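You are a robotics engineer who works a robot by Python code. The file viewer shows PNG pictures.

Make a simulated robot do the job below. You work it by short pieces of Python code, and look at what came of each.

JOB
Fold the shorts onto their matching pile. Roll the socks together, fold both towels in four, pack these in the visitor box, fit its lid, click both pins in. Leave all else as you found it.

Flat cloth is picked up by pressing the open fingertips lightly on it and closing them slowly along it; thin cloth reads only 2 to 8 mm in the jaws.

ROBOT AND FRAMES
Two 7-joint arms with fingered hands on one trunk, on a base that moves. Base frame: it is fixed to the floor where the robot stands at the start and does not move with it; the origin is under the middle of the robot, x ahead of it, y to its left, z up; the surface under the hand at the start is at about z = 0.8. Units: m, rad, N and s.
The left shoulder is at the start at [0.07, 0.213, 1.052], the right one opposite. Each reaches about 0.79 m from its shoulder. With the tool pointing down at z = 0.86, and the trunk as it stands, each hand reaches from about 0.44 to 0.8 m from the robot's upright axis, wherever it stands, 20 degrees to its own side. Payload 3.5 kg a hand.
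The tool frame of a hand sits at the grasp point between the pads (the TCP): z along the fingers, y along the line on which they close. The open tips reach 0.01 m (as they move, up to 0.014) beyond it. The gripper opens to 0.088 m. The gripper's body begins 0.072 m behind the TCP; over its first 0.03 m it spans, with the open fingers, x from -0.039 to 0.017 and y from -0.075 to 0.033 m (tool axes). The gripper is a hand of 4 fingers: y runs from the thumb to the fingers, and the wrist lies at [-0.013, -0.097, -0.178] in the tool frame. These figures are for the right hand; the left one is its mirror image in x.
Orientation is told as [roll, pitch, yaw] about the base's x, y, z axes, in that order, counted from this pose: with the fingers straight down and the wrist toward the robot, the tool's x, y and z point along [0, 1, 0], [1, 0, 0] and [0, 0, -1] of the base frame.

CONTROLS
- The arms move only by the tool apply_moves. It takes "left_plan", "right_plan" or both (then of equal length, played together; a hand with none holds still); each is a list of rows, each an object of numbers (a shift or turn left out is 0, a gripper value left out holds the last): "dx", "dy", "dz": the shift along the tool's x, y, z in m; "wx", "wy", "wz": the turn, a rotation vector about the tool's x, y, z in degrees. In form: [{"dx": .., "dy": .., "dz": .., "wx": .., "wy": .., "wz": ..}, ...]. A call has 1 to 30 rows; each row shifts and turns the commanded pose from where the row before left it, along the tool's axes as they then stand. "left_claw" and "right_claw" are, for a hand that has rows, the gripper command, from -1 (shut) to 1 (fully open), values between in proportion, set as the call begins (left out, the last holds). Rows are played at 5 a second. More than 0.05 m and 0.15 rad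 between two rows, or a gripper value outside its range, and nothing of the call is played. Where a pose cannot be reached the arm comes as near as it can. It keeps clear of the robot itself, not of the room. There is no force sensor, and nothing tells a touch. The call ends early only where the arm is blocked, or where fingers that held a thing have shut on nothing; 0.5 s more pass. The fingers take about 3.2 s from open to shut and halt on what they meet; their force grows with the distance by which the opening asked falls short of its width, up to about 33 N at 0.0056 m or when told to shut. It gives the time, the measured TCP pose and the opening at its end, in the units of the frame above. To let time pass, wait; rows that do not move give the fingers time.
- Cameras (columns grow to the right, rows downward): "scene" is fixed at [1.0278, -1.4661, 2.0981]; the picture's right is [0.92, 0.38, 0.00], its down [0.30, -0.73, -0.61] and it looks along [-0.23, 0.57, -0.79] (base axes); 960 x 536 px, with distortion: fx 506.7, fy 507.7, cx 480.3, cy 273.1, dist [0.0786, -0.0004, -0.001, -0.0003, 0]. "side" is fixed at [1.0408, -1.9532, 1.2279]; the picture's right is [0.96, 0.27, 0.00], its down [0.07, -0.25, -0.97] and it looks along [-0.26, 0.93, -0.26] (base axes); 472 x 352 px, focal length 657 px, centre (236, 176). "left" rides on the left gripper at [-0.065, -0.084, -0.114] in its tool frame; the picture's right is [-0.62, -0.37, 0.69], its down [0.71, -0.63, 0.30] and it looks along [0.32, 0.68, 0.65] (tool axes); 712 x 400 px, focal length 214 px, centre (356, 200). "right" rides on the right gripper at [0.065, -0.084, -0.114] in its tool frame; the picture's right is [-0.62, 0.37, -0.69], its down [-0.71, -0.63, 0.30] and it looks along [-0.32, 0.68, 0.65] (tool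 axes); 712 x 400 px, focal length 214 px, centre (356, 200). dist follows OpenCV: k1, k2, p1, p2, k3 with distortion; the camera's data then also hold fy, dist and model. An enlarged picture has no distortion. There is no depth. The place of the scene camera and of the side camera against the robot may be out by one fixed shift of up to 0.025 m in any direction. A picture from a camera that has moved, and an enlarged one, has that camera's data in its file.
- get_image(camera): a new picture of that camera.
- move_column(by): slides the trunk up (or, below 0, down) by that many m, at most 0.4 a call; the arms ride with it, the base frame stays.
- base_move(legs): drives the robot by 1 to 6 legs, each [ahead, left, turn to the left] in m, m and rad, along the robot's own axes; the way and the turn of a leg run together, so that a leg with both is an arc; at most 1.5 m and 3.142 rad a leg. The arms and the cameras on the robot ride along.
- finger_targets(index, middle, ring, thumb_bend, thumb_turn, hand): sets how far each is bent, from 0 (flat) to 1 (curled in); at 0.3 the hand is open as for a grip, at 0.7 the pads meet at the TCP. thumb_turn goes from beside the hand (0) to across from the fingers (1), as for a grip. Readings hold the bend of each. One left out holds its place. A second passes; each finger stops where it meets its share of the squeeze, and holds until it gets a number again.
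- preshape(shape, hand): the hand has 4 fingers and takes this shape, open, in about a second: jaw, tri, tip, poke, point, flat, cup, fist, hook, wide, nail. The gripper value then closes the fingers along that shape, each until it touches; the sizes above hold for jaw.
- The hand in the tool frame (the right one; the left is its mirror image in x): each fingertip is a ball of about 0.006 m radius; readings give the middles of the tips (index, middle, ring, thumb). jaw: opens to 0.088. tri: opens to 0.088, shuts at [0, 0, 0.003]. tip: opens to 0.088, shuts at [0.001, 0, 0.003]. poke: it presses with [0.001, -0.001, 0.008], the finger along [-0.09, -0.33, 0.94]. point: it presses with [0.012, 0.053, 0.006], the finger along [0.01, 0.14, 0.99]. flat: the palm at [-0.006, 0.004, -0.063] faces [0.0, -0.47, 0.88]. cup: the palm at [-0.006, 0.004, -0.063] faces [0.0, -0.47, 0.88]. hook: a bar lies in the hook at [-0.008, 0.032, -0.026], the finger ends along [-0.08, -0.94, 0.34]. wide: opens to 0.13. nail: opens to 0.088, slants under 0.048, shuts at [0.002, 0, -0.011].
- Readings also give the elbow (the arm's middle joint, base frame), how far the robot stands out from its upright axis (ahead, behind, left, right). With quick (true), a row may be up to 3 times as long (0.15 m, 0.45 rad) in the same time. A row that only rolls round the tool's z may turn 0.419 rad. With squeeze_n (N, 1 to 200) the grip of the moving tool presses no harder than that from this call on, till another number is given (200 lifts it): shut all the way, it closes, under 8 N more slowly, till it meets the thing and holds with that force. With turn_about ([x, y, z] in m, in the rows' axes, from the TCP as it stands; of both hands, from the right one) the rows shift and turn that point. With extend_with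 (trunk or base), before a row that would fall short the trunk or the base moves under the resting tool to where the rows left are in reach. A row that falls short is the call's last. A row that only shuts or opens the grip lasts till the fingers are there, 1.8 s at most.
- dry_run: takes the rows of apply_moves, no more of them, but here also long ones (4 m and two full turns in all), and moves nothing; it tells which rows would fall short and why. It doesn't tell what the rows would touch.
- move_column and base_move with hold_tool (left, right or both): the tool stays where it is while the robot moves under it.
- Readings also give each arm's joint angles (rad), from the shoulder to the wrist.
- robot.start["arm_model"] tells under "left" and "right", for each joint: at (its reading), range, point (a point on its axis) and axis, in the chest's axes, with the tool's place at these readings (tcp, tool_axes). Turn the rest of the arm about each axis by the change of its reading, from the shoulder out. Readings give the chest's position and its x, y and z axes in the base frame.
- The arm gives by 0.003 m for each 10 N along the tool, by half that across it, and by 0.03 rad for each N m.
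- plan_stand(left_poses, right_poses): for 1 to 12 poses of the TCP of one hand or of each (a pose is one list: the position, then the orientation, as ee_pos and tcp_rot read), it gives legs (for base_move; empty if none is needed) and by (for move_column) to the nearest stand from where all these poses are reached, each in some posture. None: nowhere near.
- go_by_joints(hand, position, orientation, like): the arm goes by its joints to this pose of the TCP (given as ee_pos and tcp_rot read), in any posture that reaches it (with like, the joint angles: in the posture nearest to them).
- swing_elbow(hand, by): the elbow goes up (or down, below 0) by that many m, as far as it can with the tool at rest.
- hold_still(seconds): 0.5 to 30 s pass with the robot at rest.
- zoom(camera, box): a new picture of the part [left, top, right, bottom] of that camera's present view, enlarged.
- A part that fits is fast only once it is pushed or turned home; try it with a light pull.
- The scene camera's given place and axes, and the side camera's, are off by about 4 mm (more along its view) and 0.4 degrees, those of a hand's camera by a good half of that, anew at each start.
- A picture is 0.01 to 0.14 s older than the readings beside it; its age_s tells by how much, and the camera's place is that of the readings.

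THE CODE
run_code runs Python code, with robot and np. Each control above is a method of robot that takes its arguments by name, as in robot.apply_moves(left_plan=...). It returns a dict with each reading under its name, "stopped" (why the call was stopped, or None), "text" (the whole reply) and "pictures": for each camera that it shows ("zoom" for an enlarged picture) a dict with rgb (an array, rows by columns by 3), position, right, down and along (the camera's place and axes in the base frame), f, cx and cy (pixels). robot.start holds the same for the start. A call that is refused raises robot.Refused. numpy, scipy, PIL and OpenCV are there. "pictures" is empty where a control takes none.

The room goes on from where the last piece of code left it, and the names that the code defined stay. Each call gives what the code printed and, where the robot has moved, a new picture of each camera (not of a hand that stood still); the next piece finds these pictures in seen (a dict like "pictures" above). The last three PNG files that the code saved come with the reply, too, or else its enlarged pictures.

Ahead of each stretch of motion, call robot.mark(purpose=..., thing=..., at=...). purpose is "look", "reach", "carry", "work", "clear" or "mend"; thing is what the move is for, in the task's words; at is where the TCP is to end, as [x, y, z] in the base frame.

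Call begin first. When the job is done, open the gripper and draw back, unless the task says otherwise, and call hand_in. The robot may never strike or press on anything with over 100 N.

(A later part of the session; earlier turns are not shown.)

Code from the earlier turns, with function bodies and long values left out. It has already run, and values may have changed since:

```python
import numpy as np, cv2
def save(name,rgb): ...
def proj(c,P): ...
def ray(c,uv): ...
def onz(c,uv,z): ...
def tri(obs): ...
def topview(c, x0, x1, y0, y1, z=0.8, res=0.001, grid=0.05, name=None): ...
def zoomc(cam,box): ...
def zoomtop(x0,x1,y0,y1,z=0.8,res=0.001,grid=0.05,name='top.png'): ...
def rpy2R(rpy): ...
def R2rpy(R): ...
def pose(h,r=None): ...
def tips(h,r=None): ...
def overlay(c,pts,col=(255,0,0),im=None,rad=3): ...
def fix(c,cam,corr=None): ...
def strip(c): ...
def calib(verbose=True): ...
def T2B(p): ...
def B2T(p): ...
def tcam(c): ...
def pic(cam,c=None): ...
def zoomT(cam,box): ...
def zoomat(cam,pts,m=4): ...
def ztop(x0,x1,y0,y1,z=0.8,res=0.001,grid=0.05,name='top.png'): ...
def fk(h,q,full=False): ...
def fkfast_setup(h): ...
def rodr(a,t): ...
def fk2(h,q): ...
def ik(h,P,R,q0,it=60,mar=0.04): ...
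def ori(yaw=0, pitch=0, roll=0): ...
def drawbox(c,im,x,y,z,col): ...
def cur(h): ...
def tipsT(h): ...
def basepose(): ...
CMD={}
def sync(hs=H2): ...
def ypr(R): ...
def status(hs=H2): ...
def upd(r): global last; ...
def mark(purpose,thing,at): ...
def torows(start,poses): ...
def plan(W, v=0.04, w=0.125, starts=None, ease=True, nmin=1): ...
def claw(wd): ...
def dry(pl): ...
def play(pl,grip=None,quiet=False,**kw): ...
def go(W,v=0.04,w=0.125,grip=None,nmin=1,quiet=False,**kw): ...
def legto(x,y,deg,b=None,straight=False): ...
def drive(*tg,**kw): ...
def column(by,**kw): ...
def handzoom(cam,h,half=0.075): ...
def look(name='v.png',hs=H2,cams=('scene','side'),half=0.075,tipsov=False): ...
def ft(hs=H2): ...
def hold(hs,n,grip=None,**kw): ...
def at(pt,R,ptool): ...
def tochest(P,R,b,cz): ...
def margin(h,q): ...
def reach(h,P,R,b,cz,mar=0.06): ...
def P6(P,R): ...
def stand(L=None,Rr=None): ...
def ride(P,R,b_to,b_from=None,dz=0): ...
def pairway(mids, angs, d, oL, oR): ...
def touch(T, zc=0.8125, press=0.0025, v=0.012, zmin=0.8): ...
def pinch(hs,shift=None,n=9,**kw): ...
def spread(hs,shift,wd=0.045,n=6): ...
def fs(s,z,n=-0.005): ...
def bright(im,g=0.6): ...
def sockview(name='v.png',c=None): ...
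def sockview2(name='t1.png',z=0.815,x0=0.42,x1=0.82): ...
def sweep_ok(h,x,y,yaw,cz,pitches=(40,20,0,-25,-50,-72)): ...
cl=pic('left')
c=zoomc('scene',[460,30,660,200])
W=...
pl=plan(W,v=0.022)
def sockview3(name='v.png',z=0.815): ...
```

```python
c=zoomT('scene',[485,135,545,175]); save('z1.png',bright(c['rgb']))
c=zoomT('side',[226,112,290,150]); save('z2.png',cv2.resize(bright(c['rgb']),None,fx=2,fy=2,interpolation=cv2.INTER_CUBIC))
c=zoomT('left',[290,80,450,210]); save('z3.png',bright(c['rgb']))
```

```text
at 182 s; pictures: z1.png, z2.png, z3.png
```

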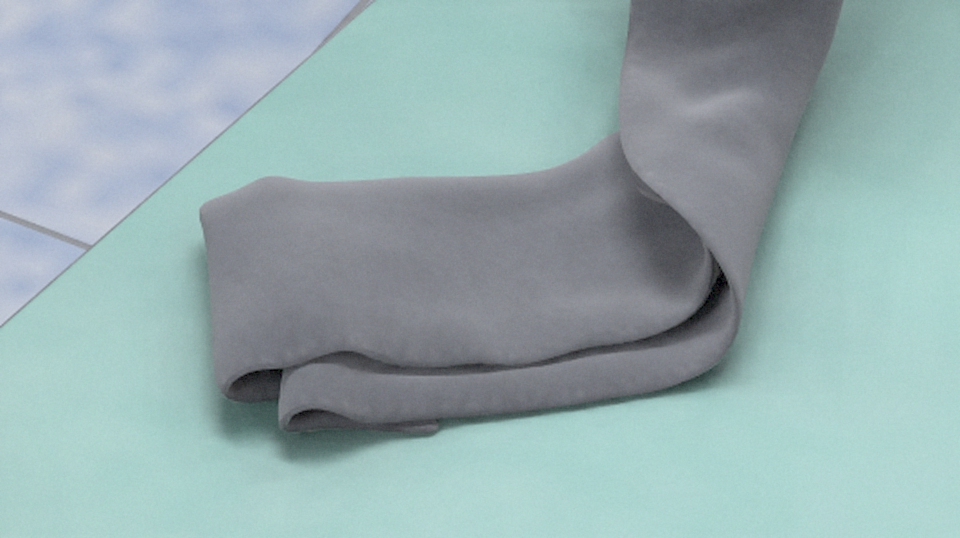

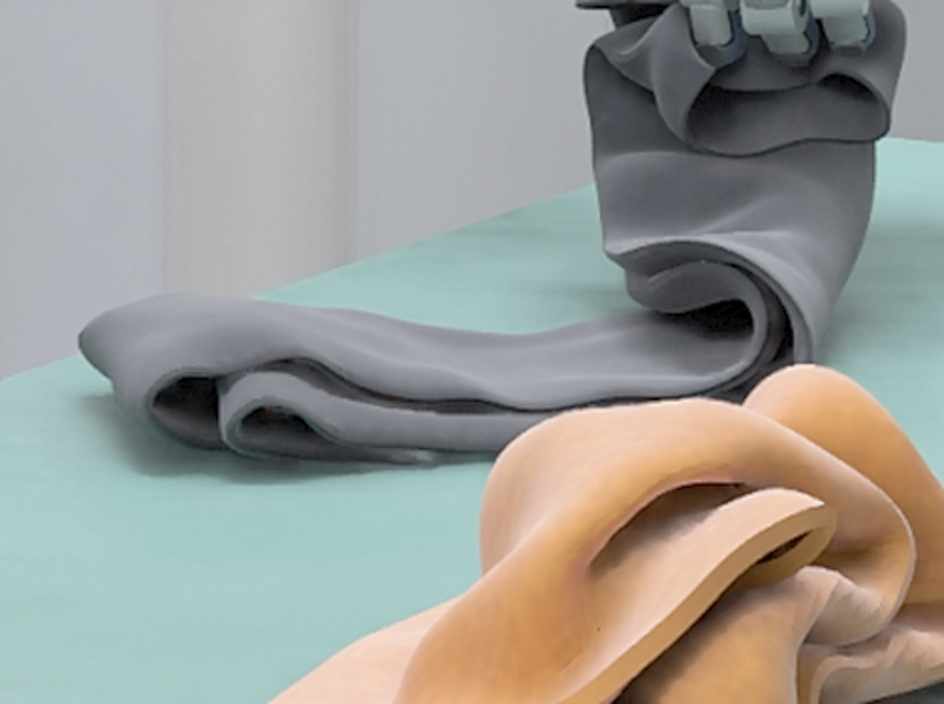

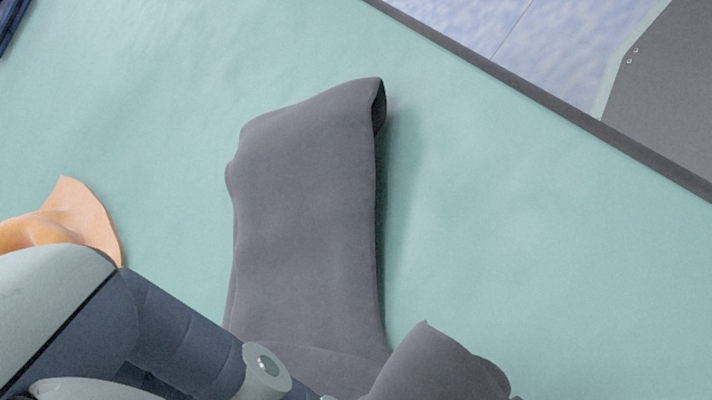

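```python
mark('mend','socks',[0.6,-0.45,1.18])
W={'left':[((0.515,0.31,0.93),ori(-92,2)),((0.53,0.22,1.05),ori(-105,0)),((0.57,0.14,1.135),ori(-135,-10))]}
pl=plan(W,v=0.035); dry(pl); play(pl)
column(0.05)
drive((0.13,-0.62,0))
c=zoomT('side',[30,20,270,220]); save('z1.png',cv2.resize(bright(c['rgb']),None,fx=2,fy=2)); ZS=c
c=zoomT('scene',[300,170,500,330]); save('z2.png',bright(c['rgb'])); ZC=c
```

```text
DRY every row is in reach
left fingertips at the last pose, as now bent (base frame): [[0.581, -0.004, 1.13], [0.593, -0.014, 1.132], [0.601, -0.026, 1.135], [0.591, 0.003, 1.134]]
t 184.9 base 0.113 -0.040 0.6 chest z 1.224 
  left [0.5702 0.1392 1.1344] ypr [-134.8  -10.    -0.3] err mm [ 0.2 -0.8 -0.6] w 0.0000 q [ 2.54  0.31  0.39  1.59  0.27 -1.31 -2.38]
t 190.1 base 0.123 -0.616 -0.8 chest z 1.274 
  left [ 0.5847 -0.4393  1.1838] ypr [-135.5   -9.9   -0.2] err mm [0. 0. 0.] w 0.0000 q [ 2.54  0.32  0.4   1.59  0.32 -1.31 -2.4 ]
  right [ 0.5731 -0.9506  1.0743] ypr [ 9.3 -0.2  0.2] err mm [0. 0. 0.] w 0.0447 q [ 2.86  0.92 -0.06  2.17  0.38  0.09 -0.9 ]
at 191 s; pictures: scene, right, left, side, z1.png, z2.png
```

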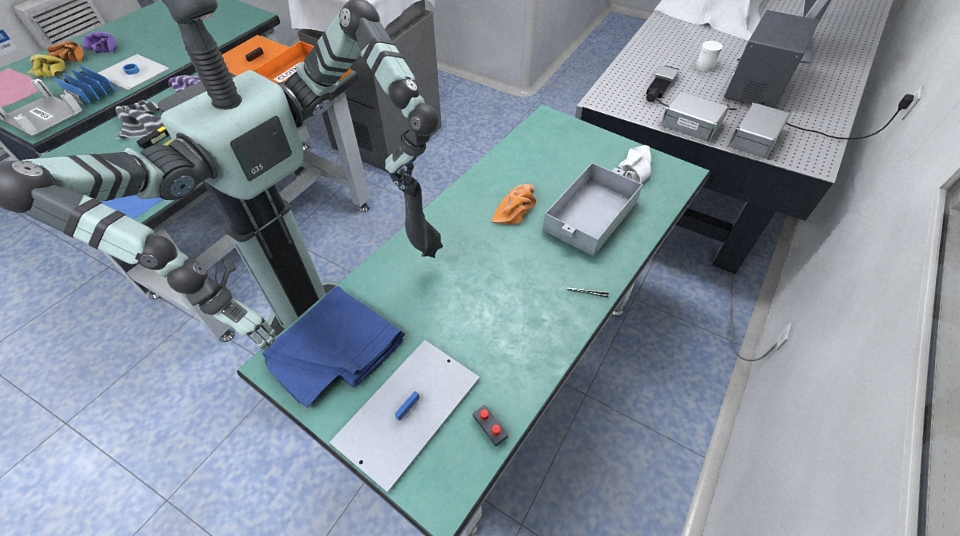

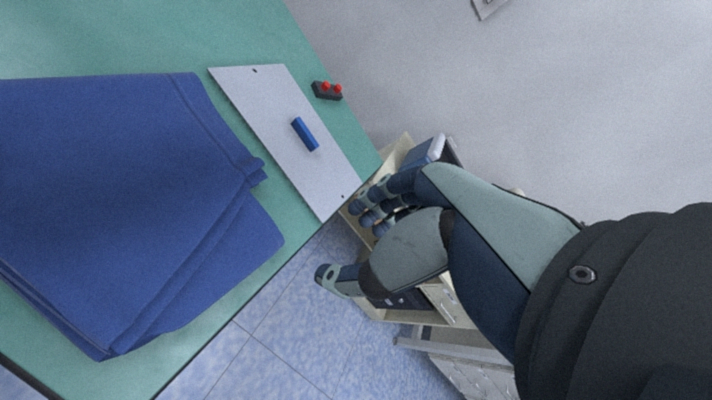

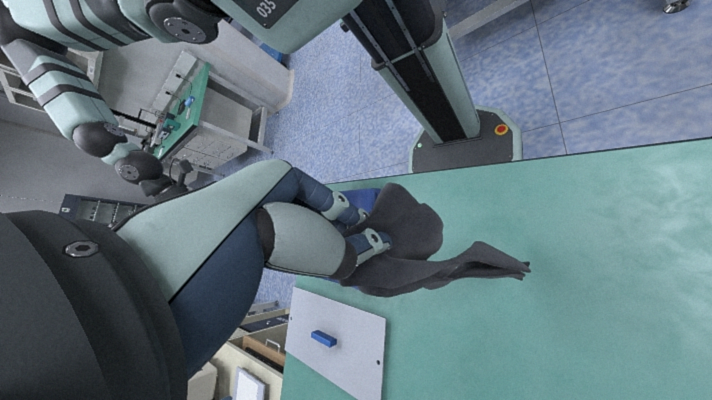

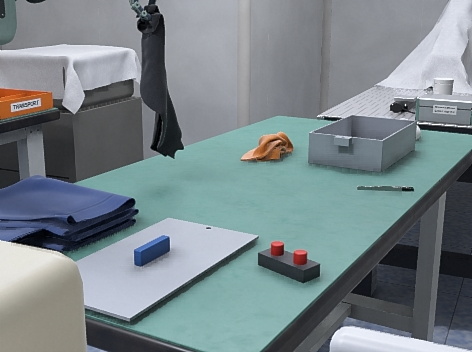

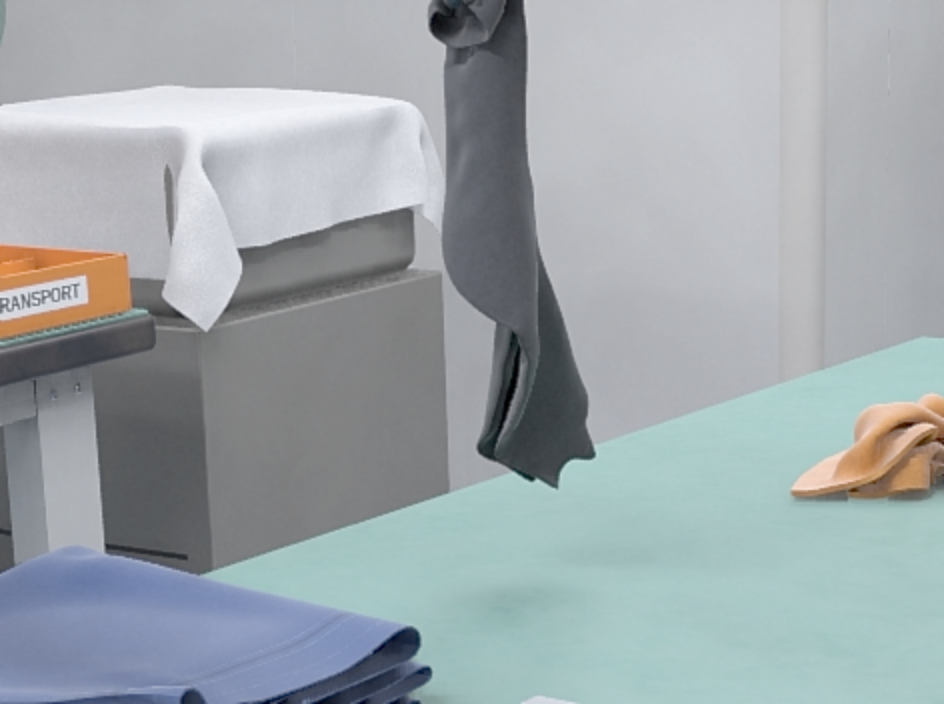

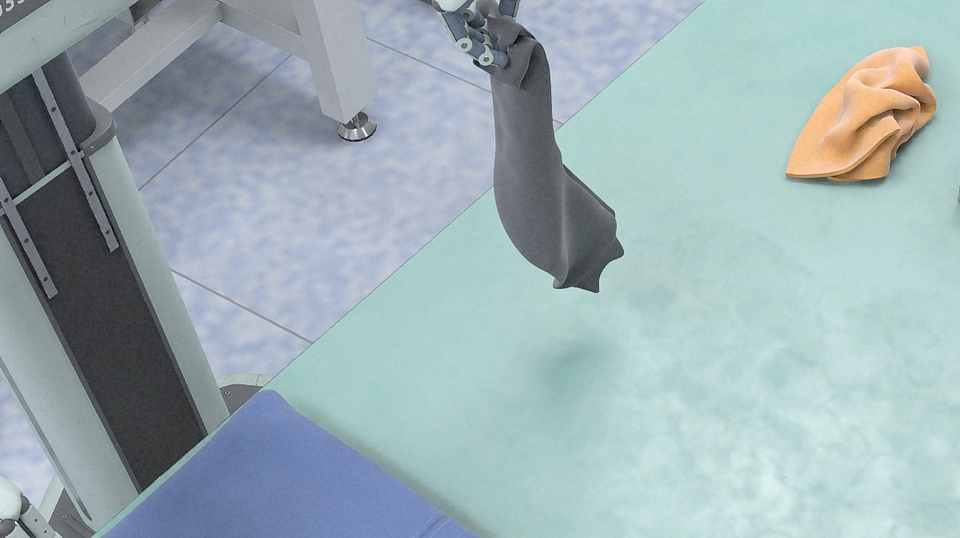

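```python
print(tri([(ZS,(278,243.5)),(ZC,(598,292))]),tri([(ZS,(297,228.5)),(ZC,(623,254))]))
mark('carry','socks',[0.50,-0.24,0.85])
W={'left':[((0.67,-0.495,1.17),ori(-160,-20)),((0.685,-0.505,1.15),ori(-163,-22)),((0.645,-0.48,1.112),ori(-163,-20)),((0.59,-0.45,1.07),ori(-152,-14)),((0.515,-0.405,0.995),ori(-125,-6))]}
pl=plan(W,v=[0.03,0.02,0.02,0.02,0.02]); dry(pl)
```

```text
(array([ 0.62231422, -0.40759121,  0.86466116]), [np.float64(0.0016275802958695728), np.float64(0.0016275802958695862)]) (array([ 0.62035248, -0.36327763,  0.87655187]), [np.float64(0.0005324564537690111), np.float64(0.0005324564537691421)])
DRY every row is in reach
left fingertips at the last pose, as now bent (base frame): [[0.391, -0.52, 0.991], [0.406, -0.526, 0.993], [0.415, -0.538, 0.996], [0.399, -0.511, 0.994]]
at 191 s; pictures: scene, side
```

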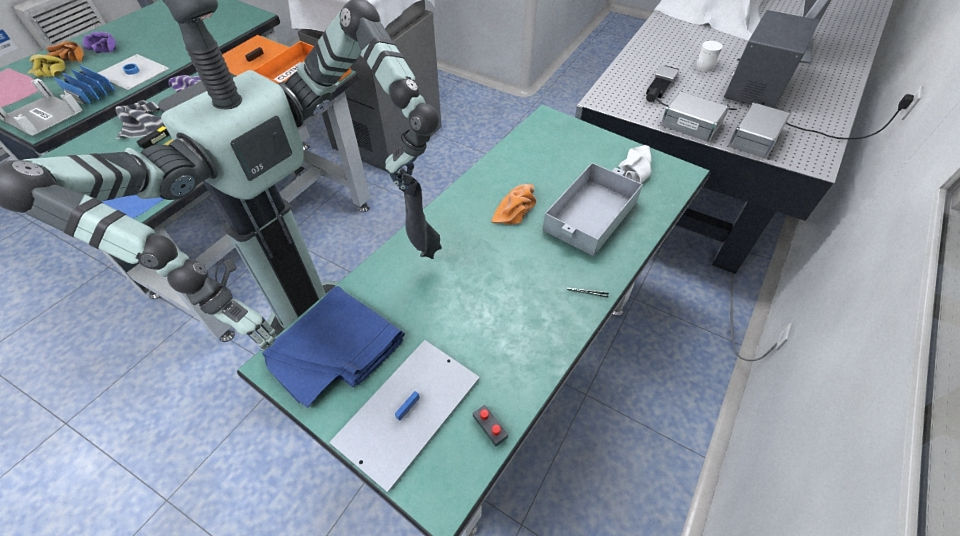

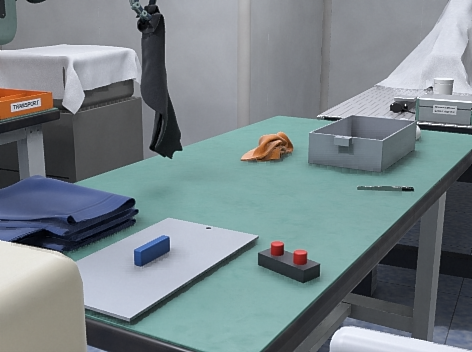

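```python
play(pl)
def midview(name='v.png',z=0.805,x0=0.40,x1=0.86,y0=-0.66,y1=-0.16):
    zc=zoomat('scene',[[x,y,zz] for x in(x0+0.04,x1-0.04) for y in(y0+0.04,y1-0.04) for zz in(0.8,0.9)],m=0)
    zs=zoomat('side',[[x,y,zz] for x in(x0+0.04,x1-0.04) for y in(y0+0.04,y1-0.04) for zz in(0.8,0.9)],m=0); cl=pic('left')
    a=cv2.resize(bright(zc['rgb']),(800,448)); b=cv2.resize(bright(zs['rgb']),(600,448),interpolation=cv2.INTER_CUBIC)
    d=np.zeros((520,1400,3),np.uint8); d[:,:780]=cv2.resize(bright(cl['rgb'],0.7)[:,112:],(780,520))
    res=max((x1-x0)/520,(y1-y0)/620)
    t=bright(topview(zc,x0,x1,y0,y1,z=z,res=res,grid=0.05))[:520,:620]; d[:t.shape[0],780:780+t.shape[1]]=t
    save(name,np.vstack([np.hstack([a,b]),d])); return zc,zs,cl
_=midview()
```

```text
t 197.1 base 0.123 -0.616 -0.8 chest z 1.274 
  left [ 0.5145 -0.4063  0.9949] ypr [-1.247e+02 -6.100e+00 -1.000e-01] err mm [-0.5 -1.3 -0.1] w 0.0000 q [ 2.29  0.46  0.17  1.92  0.05 -0.74 -2.35]
at 197 s; pictures: scene, left, side, v.png
```

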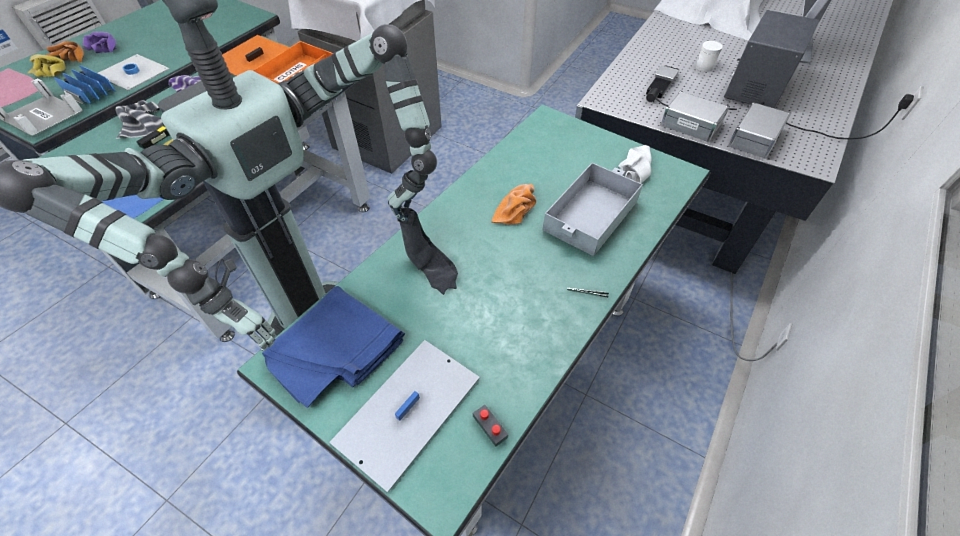

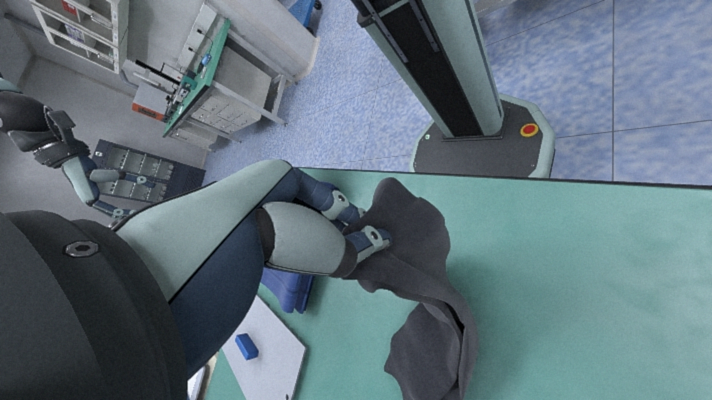

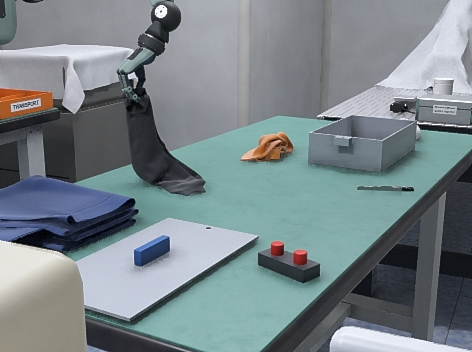

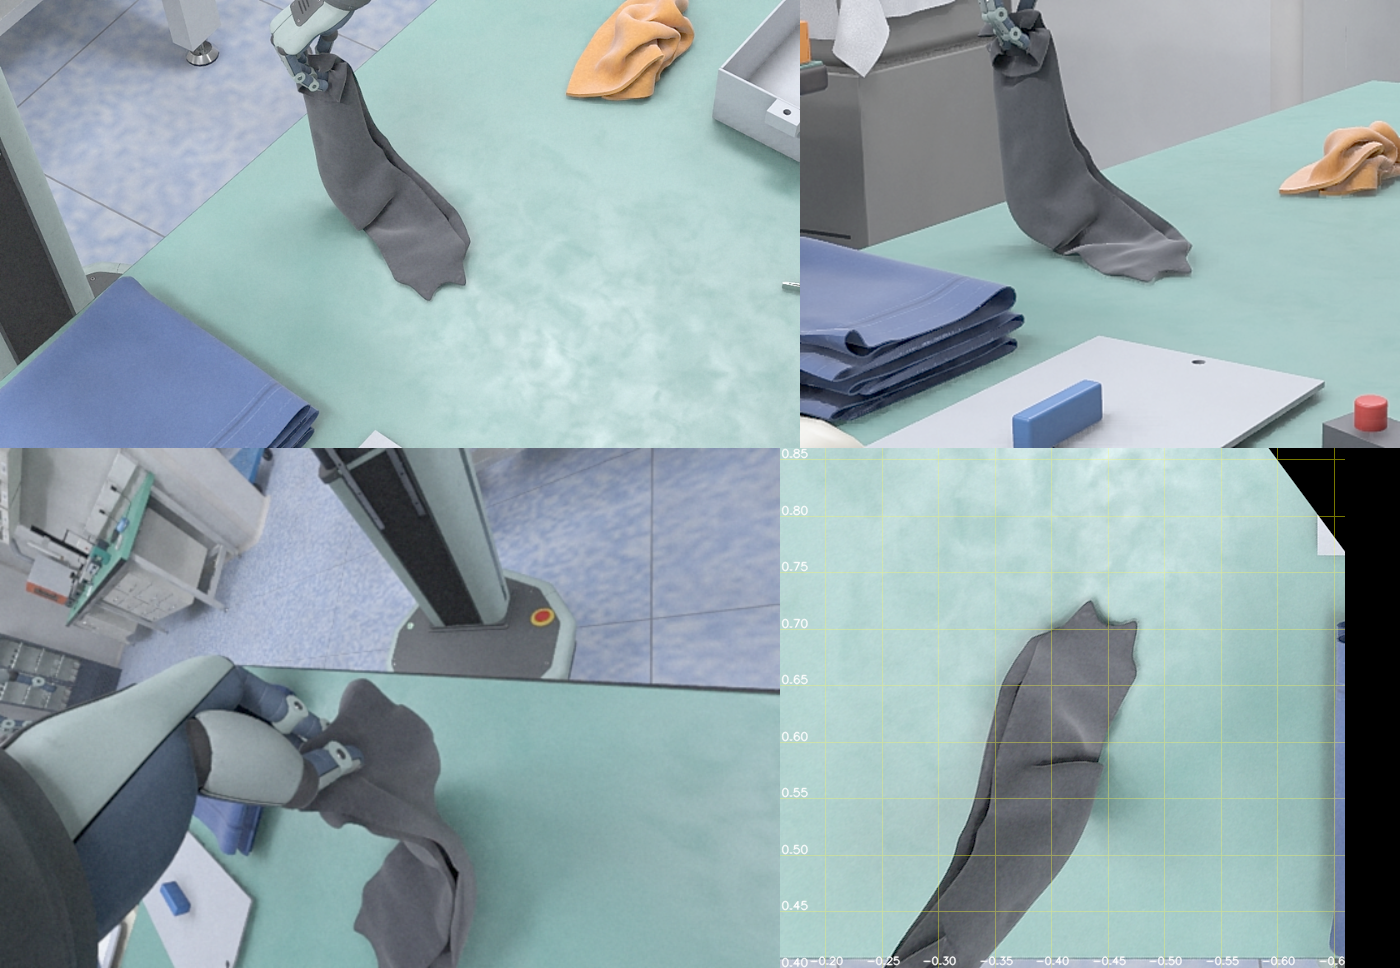

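```python
W={'left':[((0.49,-0.355,0.935),ori(-92,-2)),((0.478,-0.285,0.868),ori(-68,0))]}
pl=plan(W,v=0.02); dry(pl); play(pl)
_=midview()
```

```text
DRY every row is in reach
left fingertips at the last pose, as now bent (base frame): [[0.388, -0.402, 0.864], [0.4, -0.389, 0.867], [0.415, -0.39, 0.869], [0.383, -0.391, 0.867]]
t 202.8 base 0.123 -0.616 -0.8 chest z 1.273 
  left [ 0.4778 -0.2863  0.8686] ypr [-68.   -0.3   0.3] err mm [-0.2 -1.3  0.6] w 0.0000 q [ 2.07  1.09 -0.02  1.86 -0.12 -0.32 -2.12]
at 203 s; pictures: scene, left, side, v.png
```

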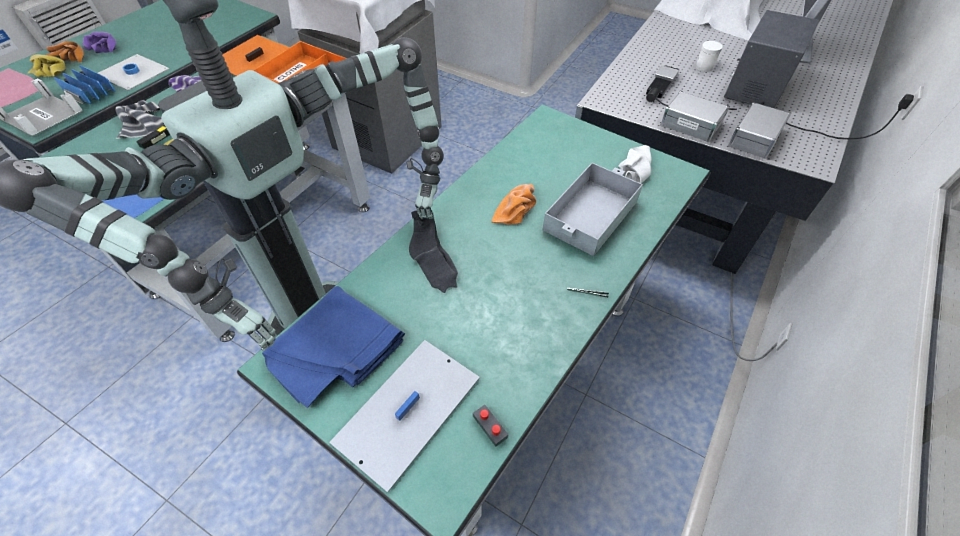

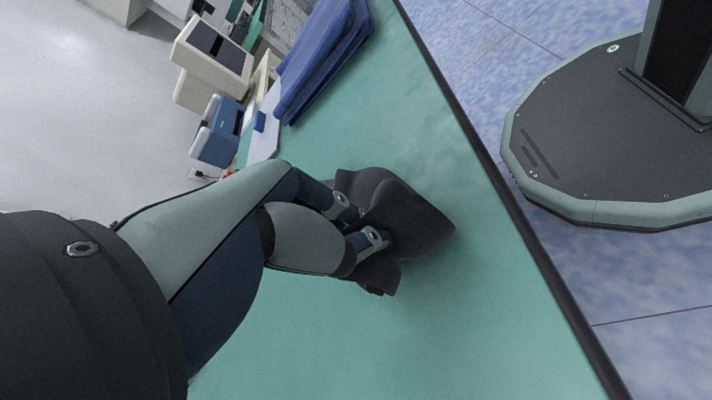

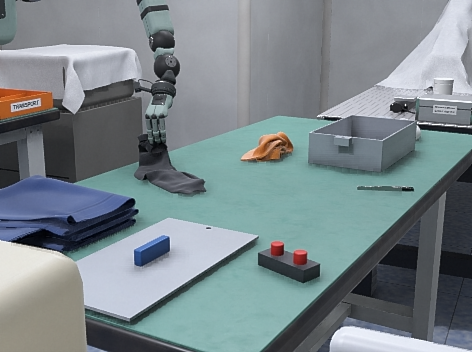

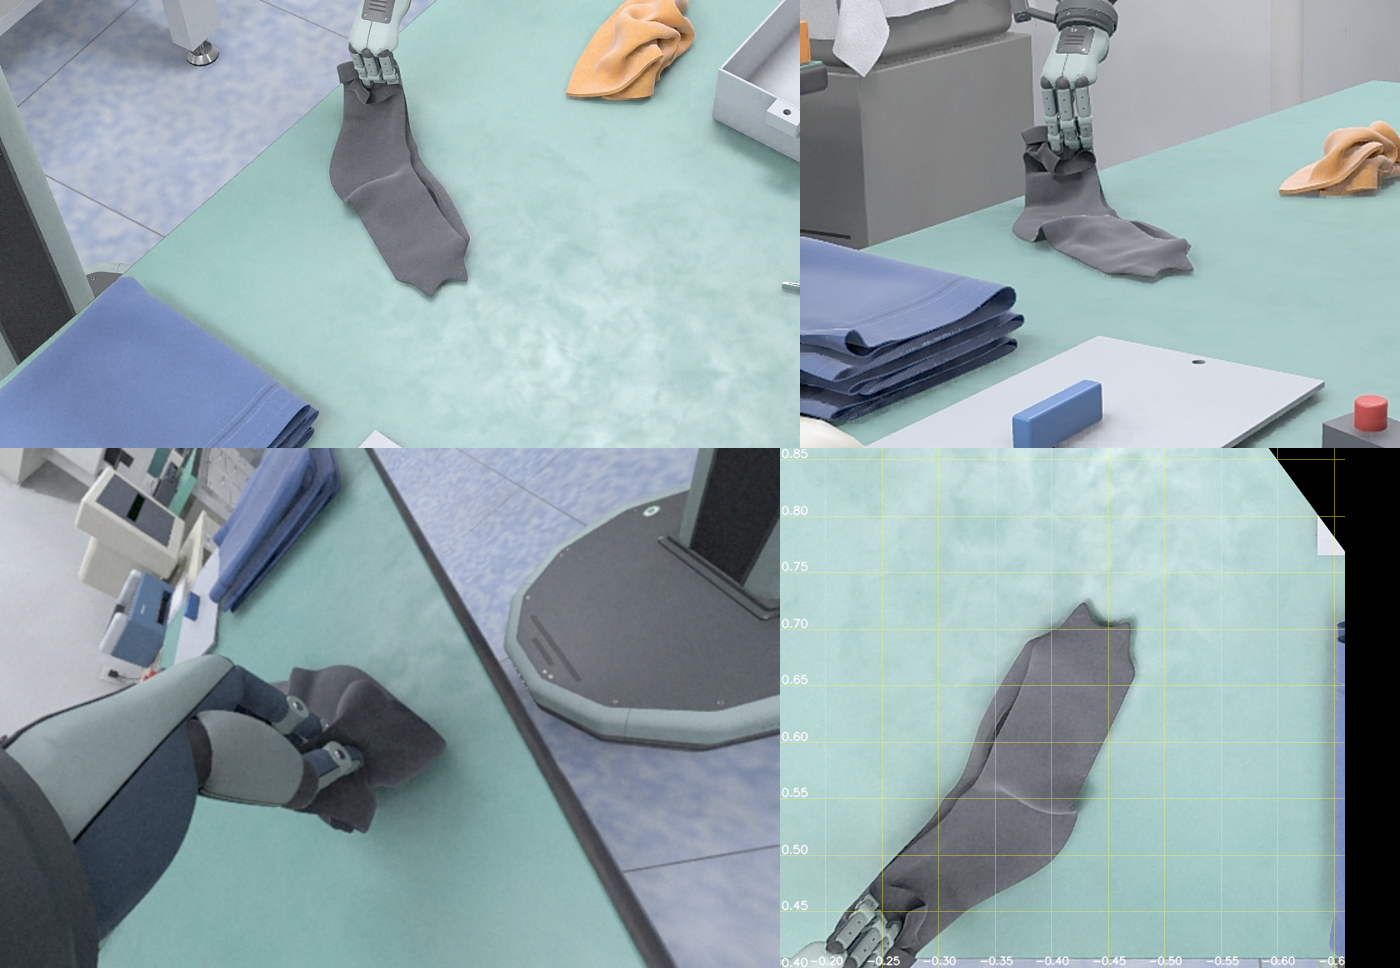

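```python
mark('work','socks',[0.484,-0.295,0.84])
W={'left':[((0.472,-0.276,0.848),ori(-63,-25)),((0.478,-0.286,0.843),ori(-60,-52)),((0.486,-0.298,0.840),ori(-58,-76))]}
pl=plan(W,v=0.012); dry(pl); play(pl)
_=midview()
```

```text
DRY every row is in reach
left fingertips at the last pose, as now bent (base frame): [[0.39, -0.409, 0.833], [0.404, -0.404, 0.845], [0.419, -0.402, 0.843], [0.389, -0.409, 0.846]]
t 206.4 base 0.123 -0.616 -0.8 chest z 1.274 
  left [ 0.486  -0.2983  0.8407] ypr [-57.3 -76.    1.1] err mm [ 0.  -0.3  0.7] w 0.0000 q [ 1.56 -0.03  0.2   1.36  0.86 -0.49 -1.24]
at 207 s; pictures: scene, left, side, v.png
```

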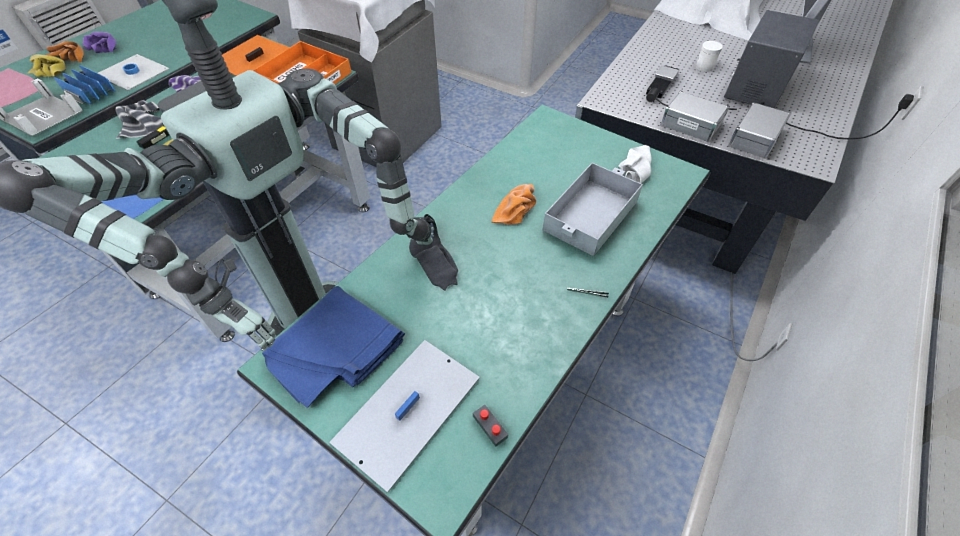

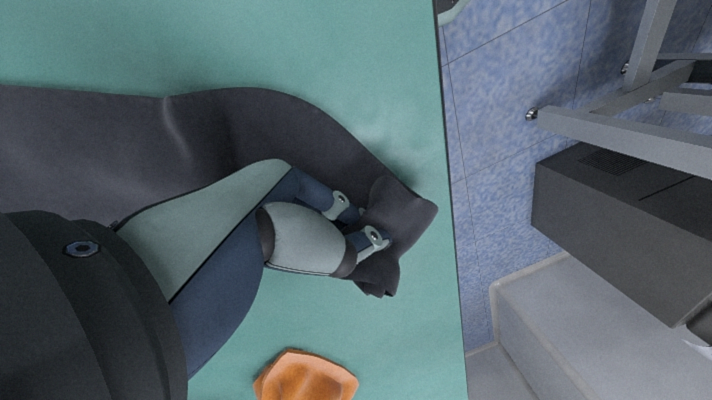

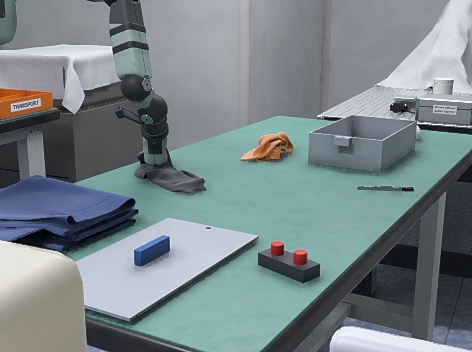

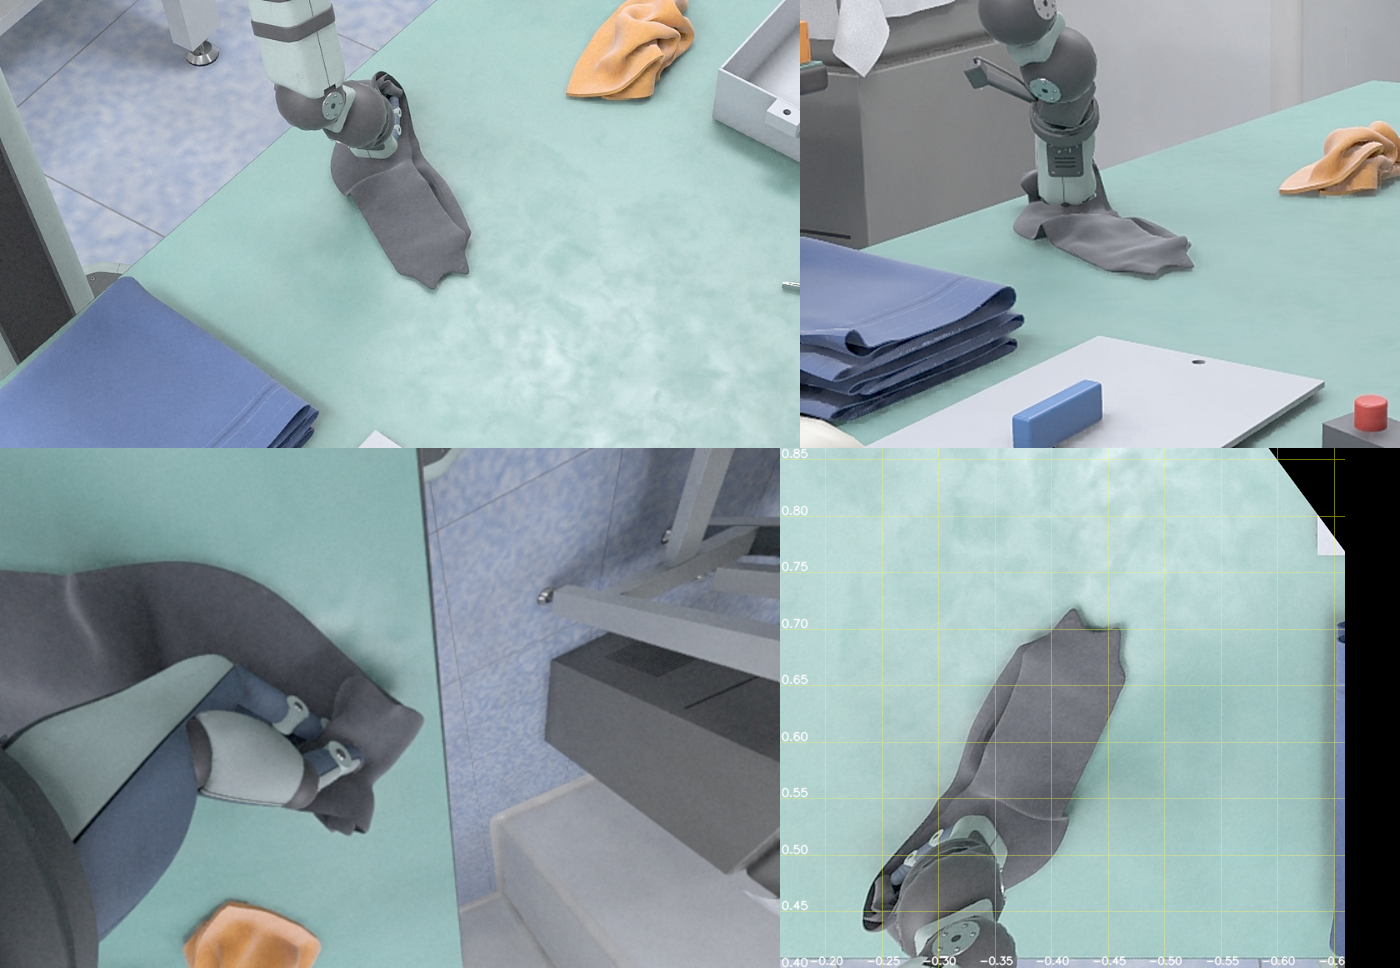

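```python
def dv(yaw): return np.array([np.cos(np.radians(yaw)),np.sin(np.radians(yaw)),0])
def Z(P,z): return np.array([P[0],P[1],z])
P=CMD['left'][0]+dv(-56)*0.010
go({'left':[(Z(P,0.837),ori(-57,-76))]},v=0.005,quiet=True)
W={'left':[(Z(P+dv(-56)*0.003,0.842),ori(-57,-74)),(Z(P+dv(-56)*0.030,0.847),ori(-57,-66)),(Z(P+dv(-56)*0.04,0.875),ori(-57,-45)),(Z(P-dv(-56)*0.02,0.93),ori(-58,0))]}
pl=plan(W,v=[0.0012,0.007,0.018,0.035]); dry(pl); play(pl,grip={'left':0.026})
zc,zs,cl=midview(z=0.815)
c=zoomT('scene',[395,205,455,255]); save('z1.png',bright(c['rgb']))
save('t1.png',bright(topview(cl,0.40,0.62,-0.44,-0.2,z=0.812,res=0.0004,grid=0.02)))
```

```text
DRY every row is in reach
left fingertips at the last pose, as now bent (base frame): [[0.389, -0.408, 0.925], [0.399, -0.391, 0.93], [0.415, -0.392, 0.931], [0.383, -0.398, 0.928]]
t 212.7 base 0.123 -0.616 -0.8 chest z 1.273 
  left [ 0.4803 -0.2907  0.9298] ypr [-57.8  -0.2   0.2] err mm [-0.1 -1.  -0.2] w 0.0239 q [ 2.61  1.23 -0.25  2.06  0.15 -0.22 -2.02]
at 213 s; pictures: scene, left, side, v.png, z1.png, t1.png
```

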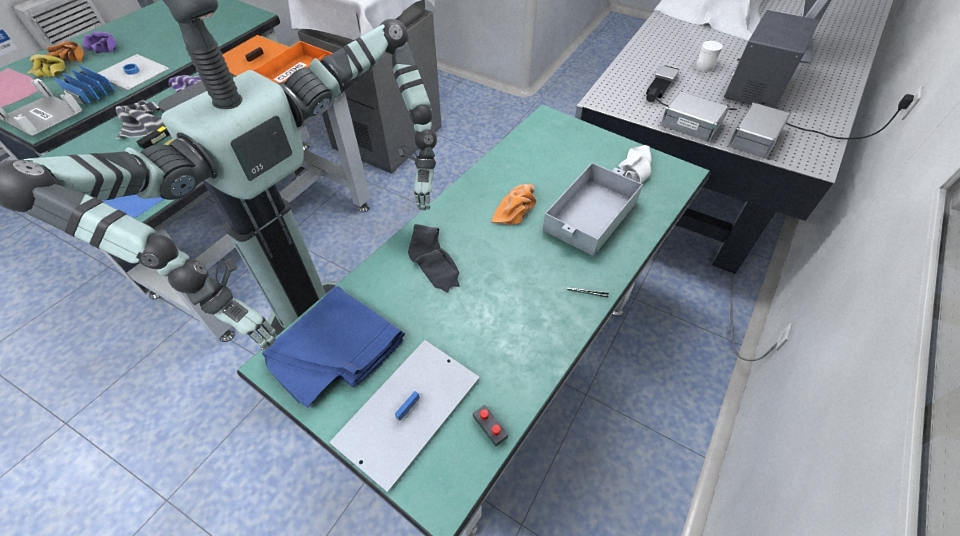

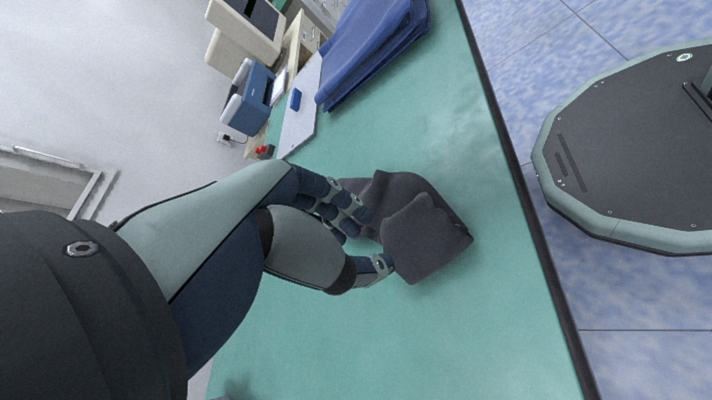

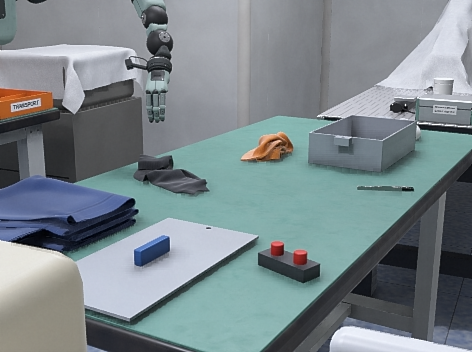

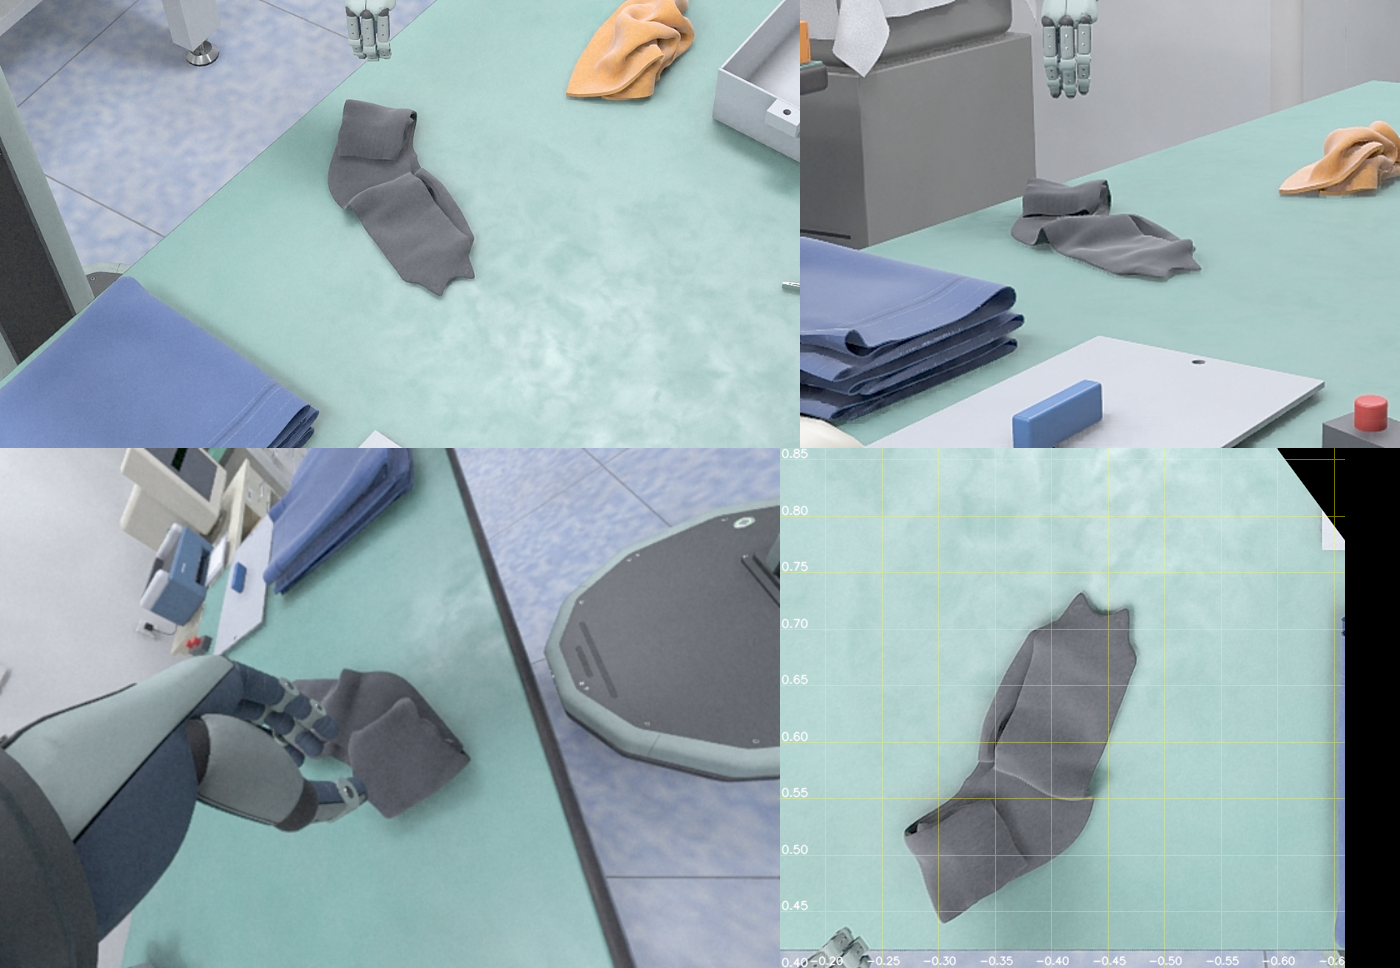

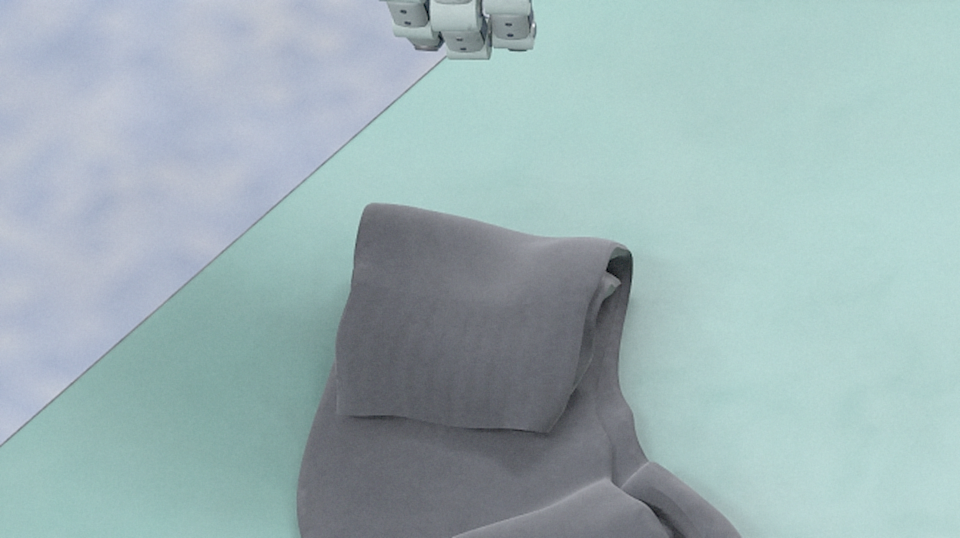

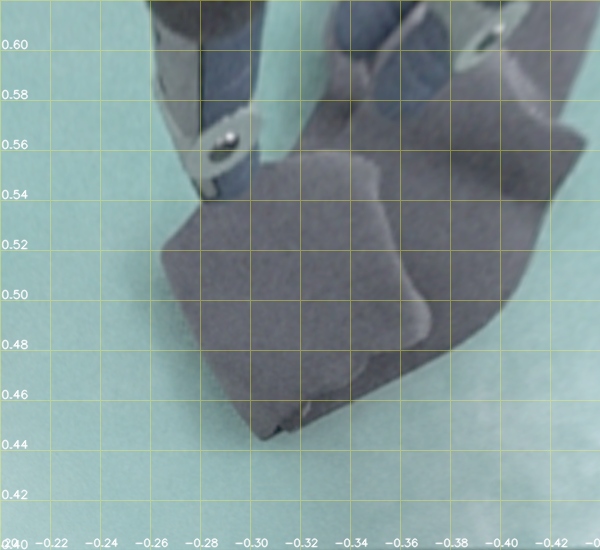

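```python
U=np.array([0.479,-0.287,0]); yw=-62
mark('reach','socks',Z(U+dv(yw)*0.018,0.817))
dz=0.08
W={'left':[(Z(U-dv(yw)*0.012,0.845+dz),ori(yw,36))]}
pl=plan(W,v=0.03); dry(pl); play(pl,grip={'left':0.036},quiet=True)
column(-dz)
W={'left':[(Z(U-dv(yw)*0.002,0.828),ori(yw,36)),(Z(U+dv(yw)*0.006,0.8245),ori(yw,36)),(Z(U+dv(yw)*0.022,0.8245),ori(yw,36))]}
pl=plan(W,v=[0.01,0.006,0.006]); dry(pl); play(pl); ft(['left'])
def closeview(name='v.png',h='left',half=0.07):
    z=handzoom('scene',h,half); s=handzoom('side',h,half); c=zoomc(h,[230,130,510,340] if h=='left' else [200,130,480,340])
    f=lambda im,w: cv2.resize(bright(im),(w,420),interpolation=cv2.INTER_CUBIC)
    H=z['rgb'].shape[0]; zz=z['rgb'][:,120:840]
    save(name,np.hstack([f(zz,562),f(s['rgb'][:,40:430],465),f(c['rgb'][:,80:630],577)]))
closeview()
```

```text
DRY every row is in reach
left fingertips at the last pose, as now bent (base frame): [[0.388, -0.404, 0.934], [0.403, -0.401, 0.933], [0.415, -0.397, 0.937], [0.386, -0.372, 0.911]]
DRY every row is in reach
left fingertips at the last pose, as now bent (base frame): [[0.398, -0.44, 0.836], [0.413, -0.437, 0.835], [0.425, -0.433, 0.839], [0.393, -0.401, 0.807]]
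t 218.1 base 0.123 -0.616 -0.8 chest z 1.194 
  left [ 0.4893 -0.3069  0.8243] ypr [-62.1  35.9   0.1] err mm [-0.1 -0.5 -0.2] w 0.0322 q [ 2.79  1.8  -0.37  1.66  0.13 -0.83 -2.41]
  tips left [[-5.1, 24.1, 2.9], [10.5, 24.1, 3.7], [23.4, 24.9, -0.1], [-0.2, -25.1, 2.4]] z [0.8361 0.8355 0.839  0.8076]
at 218 s; pictures: scene, right, left, side, v.png
```

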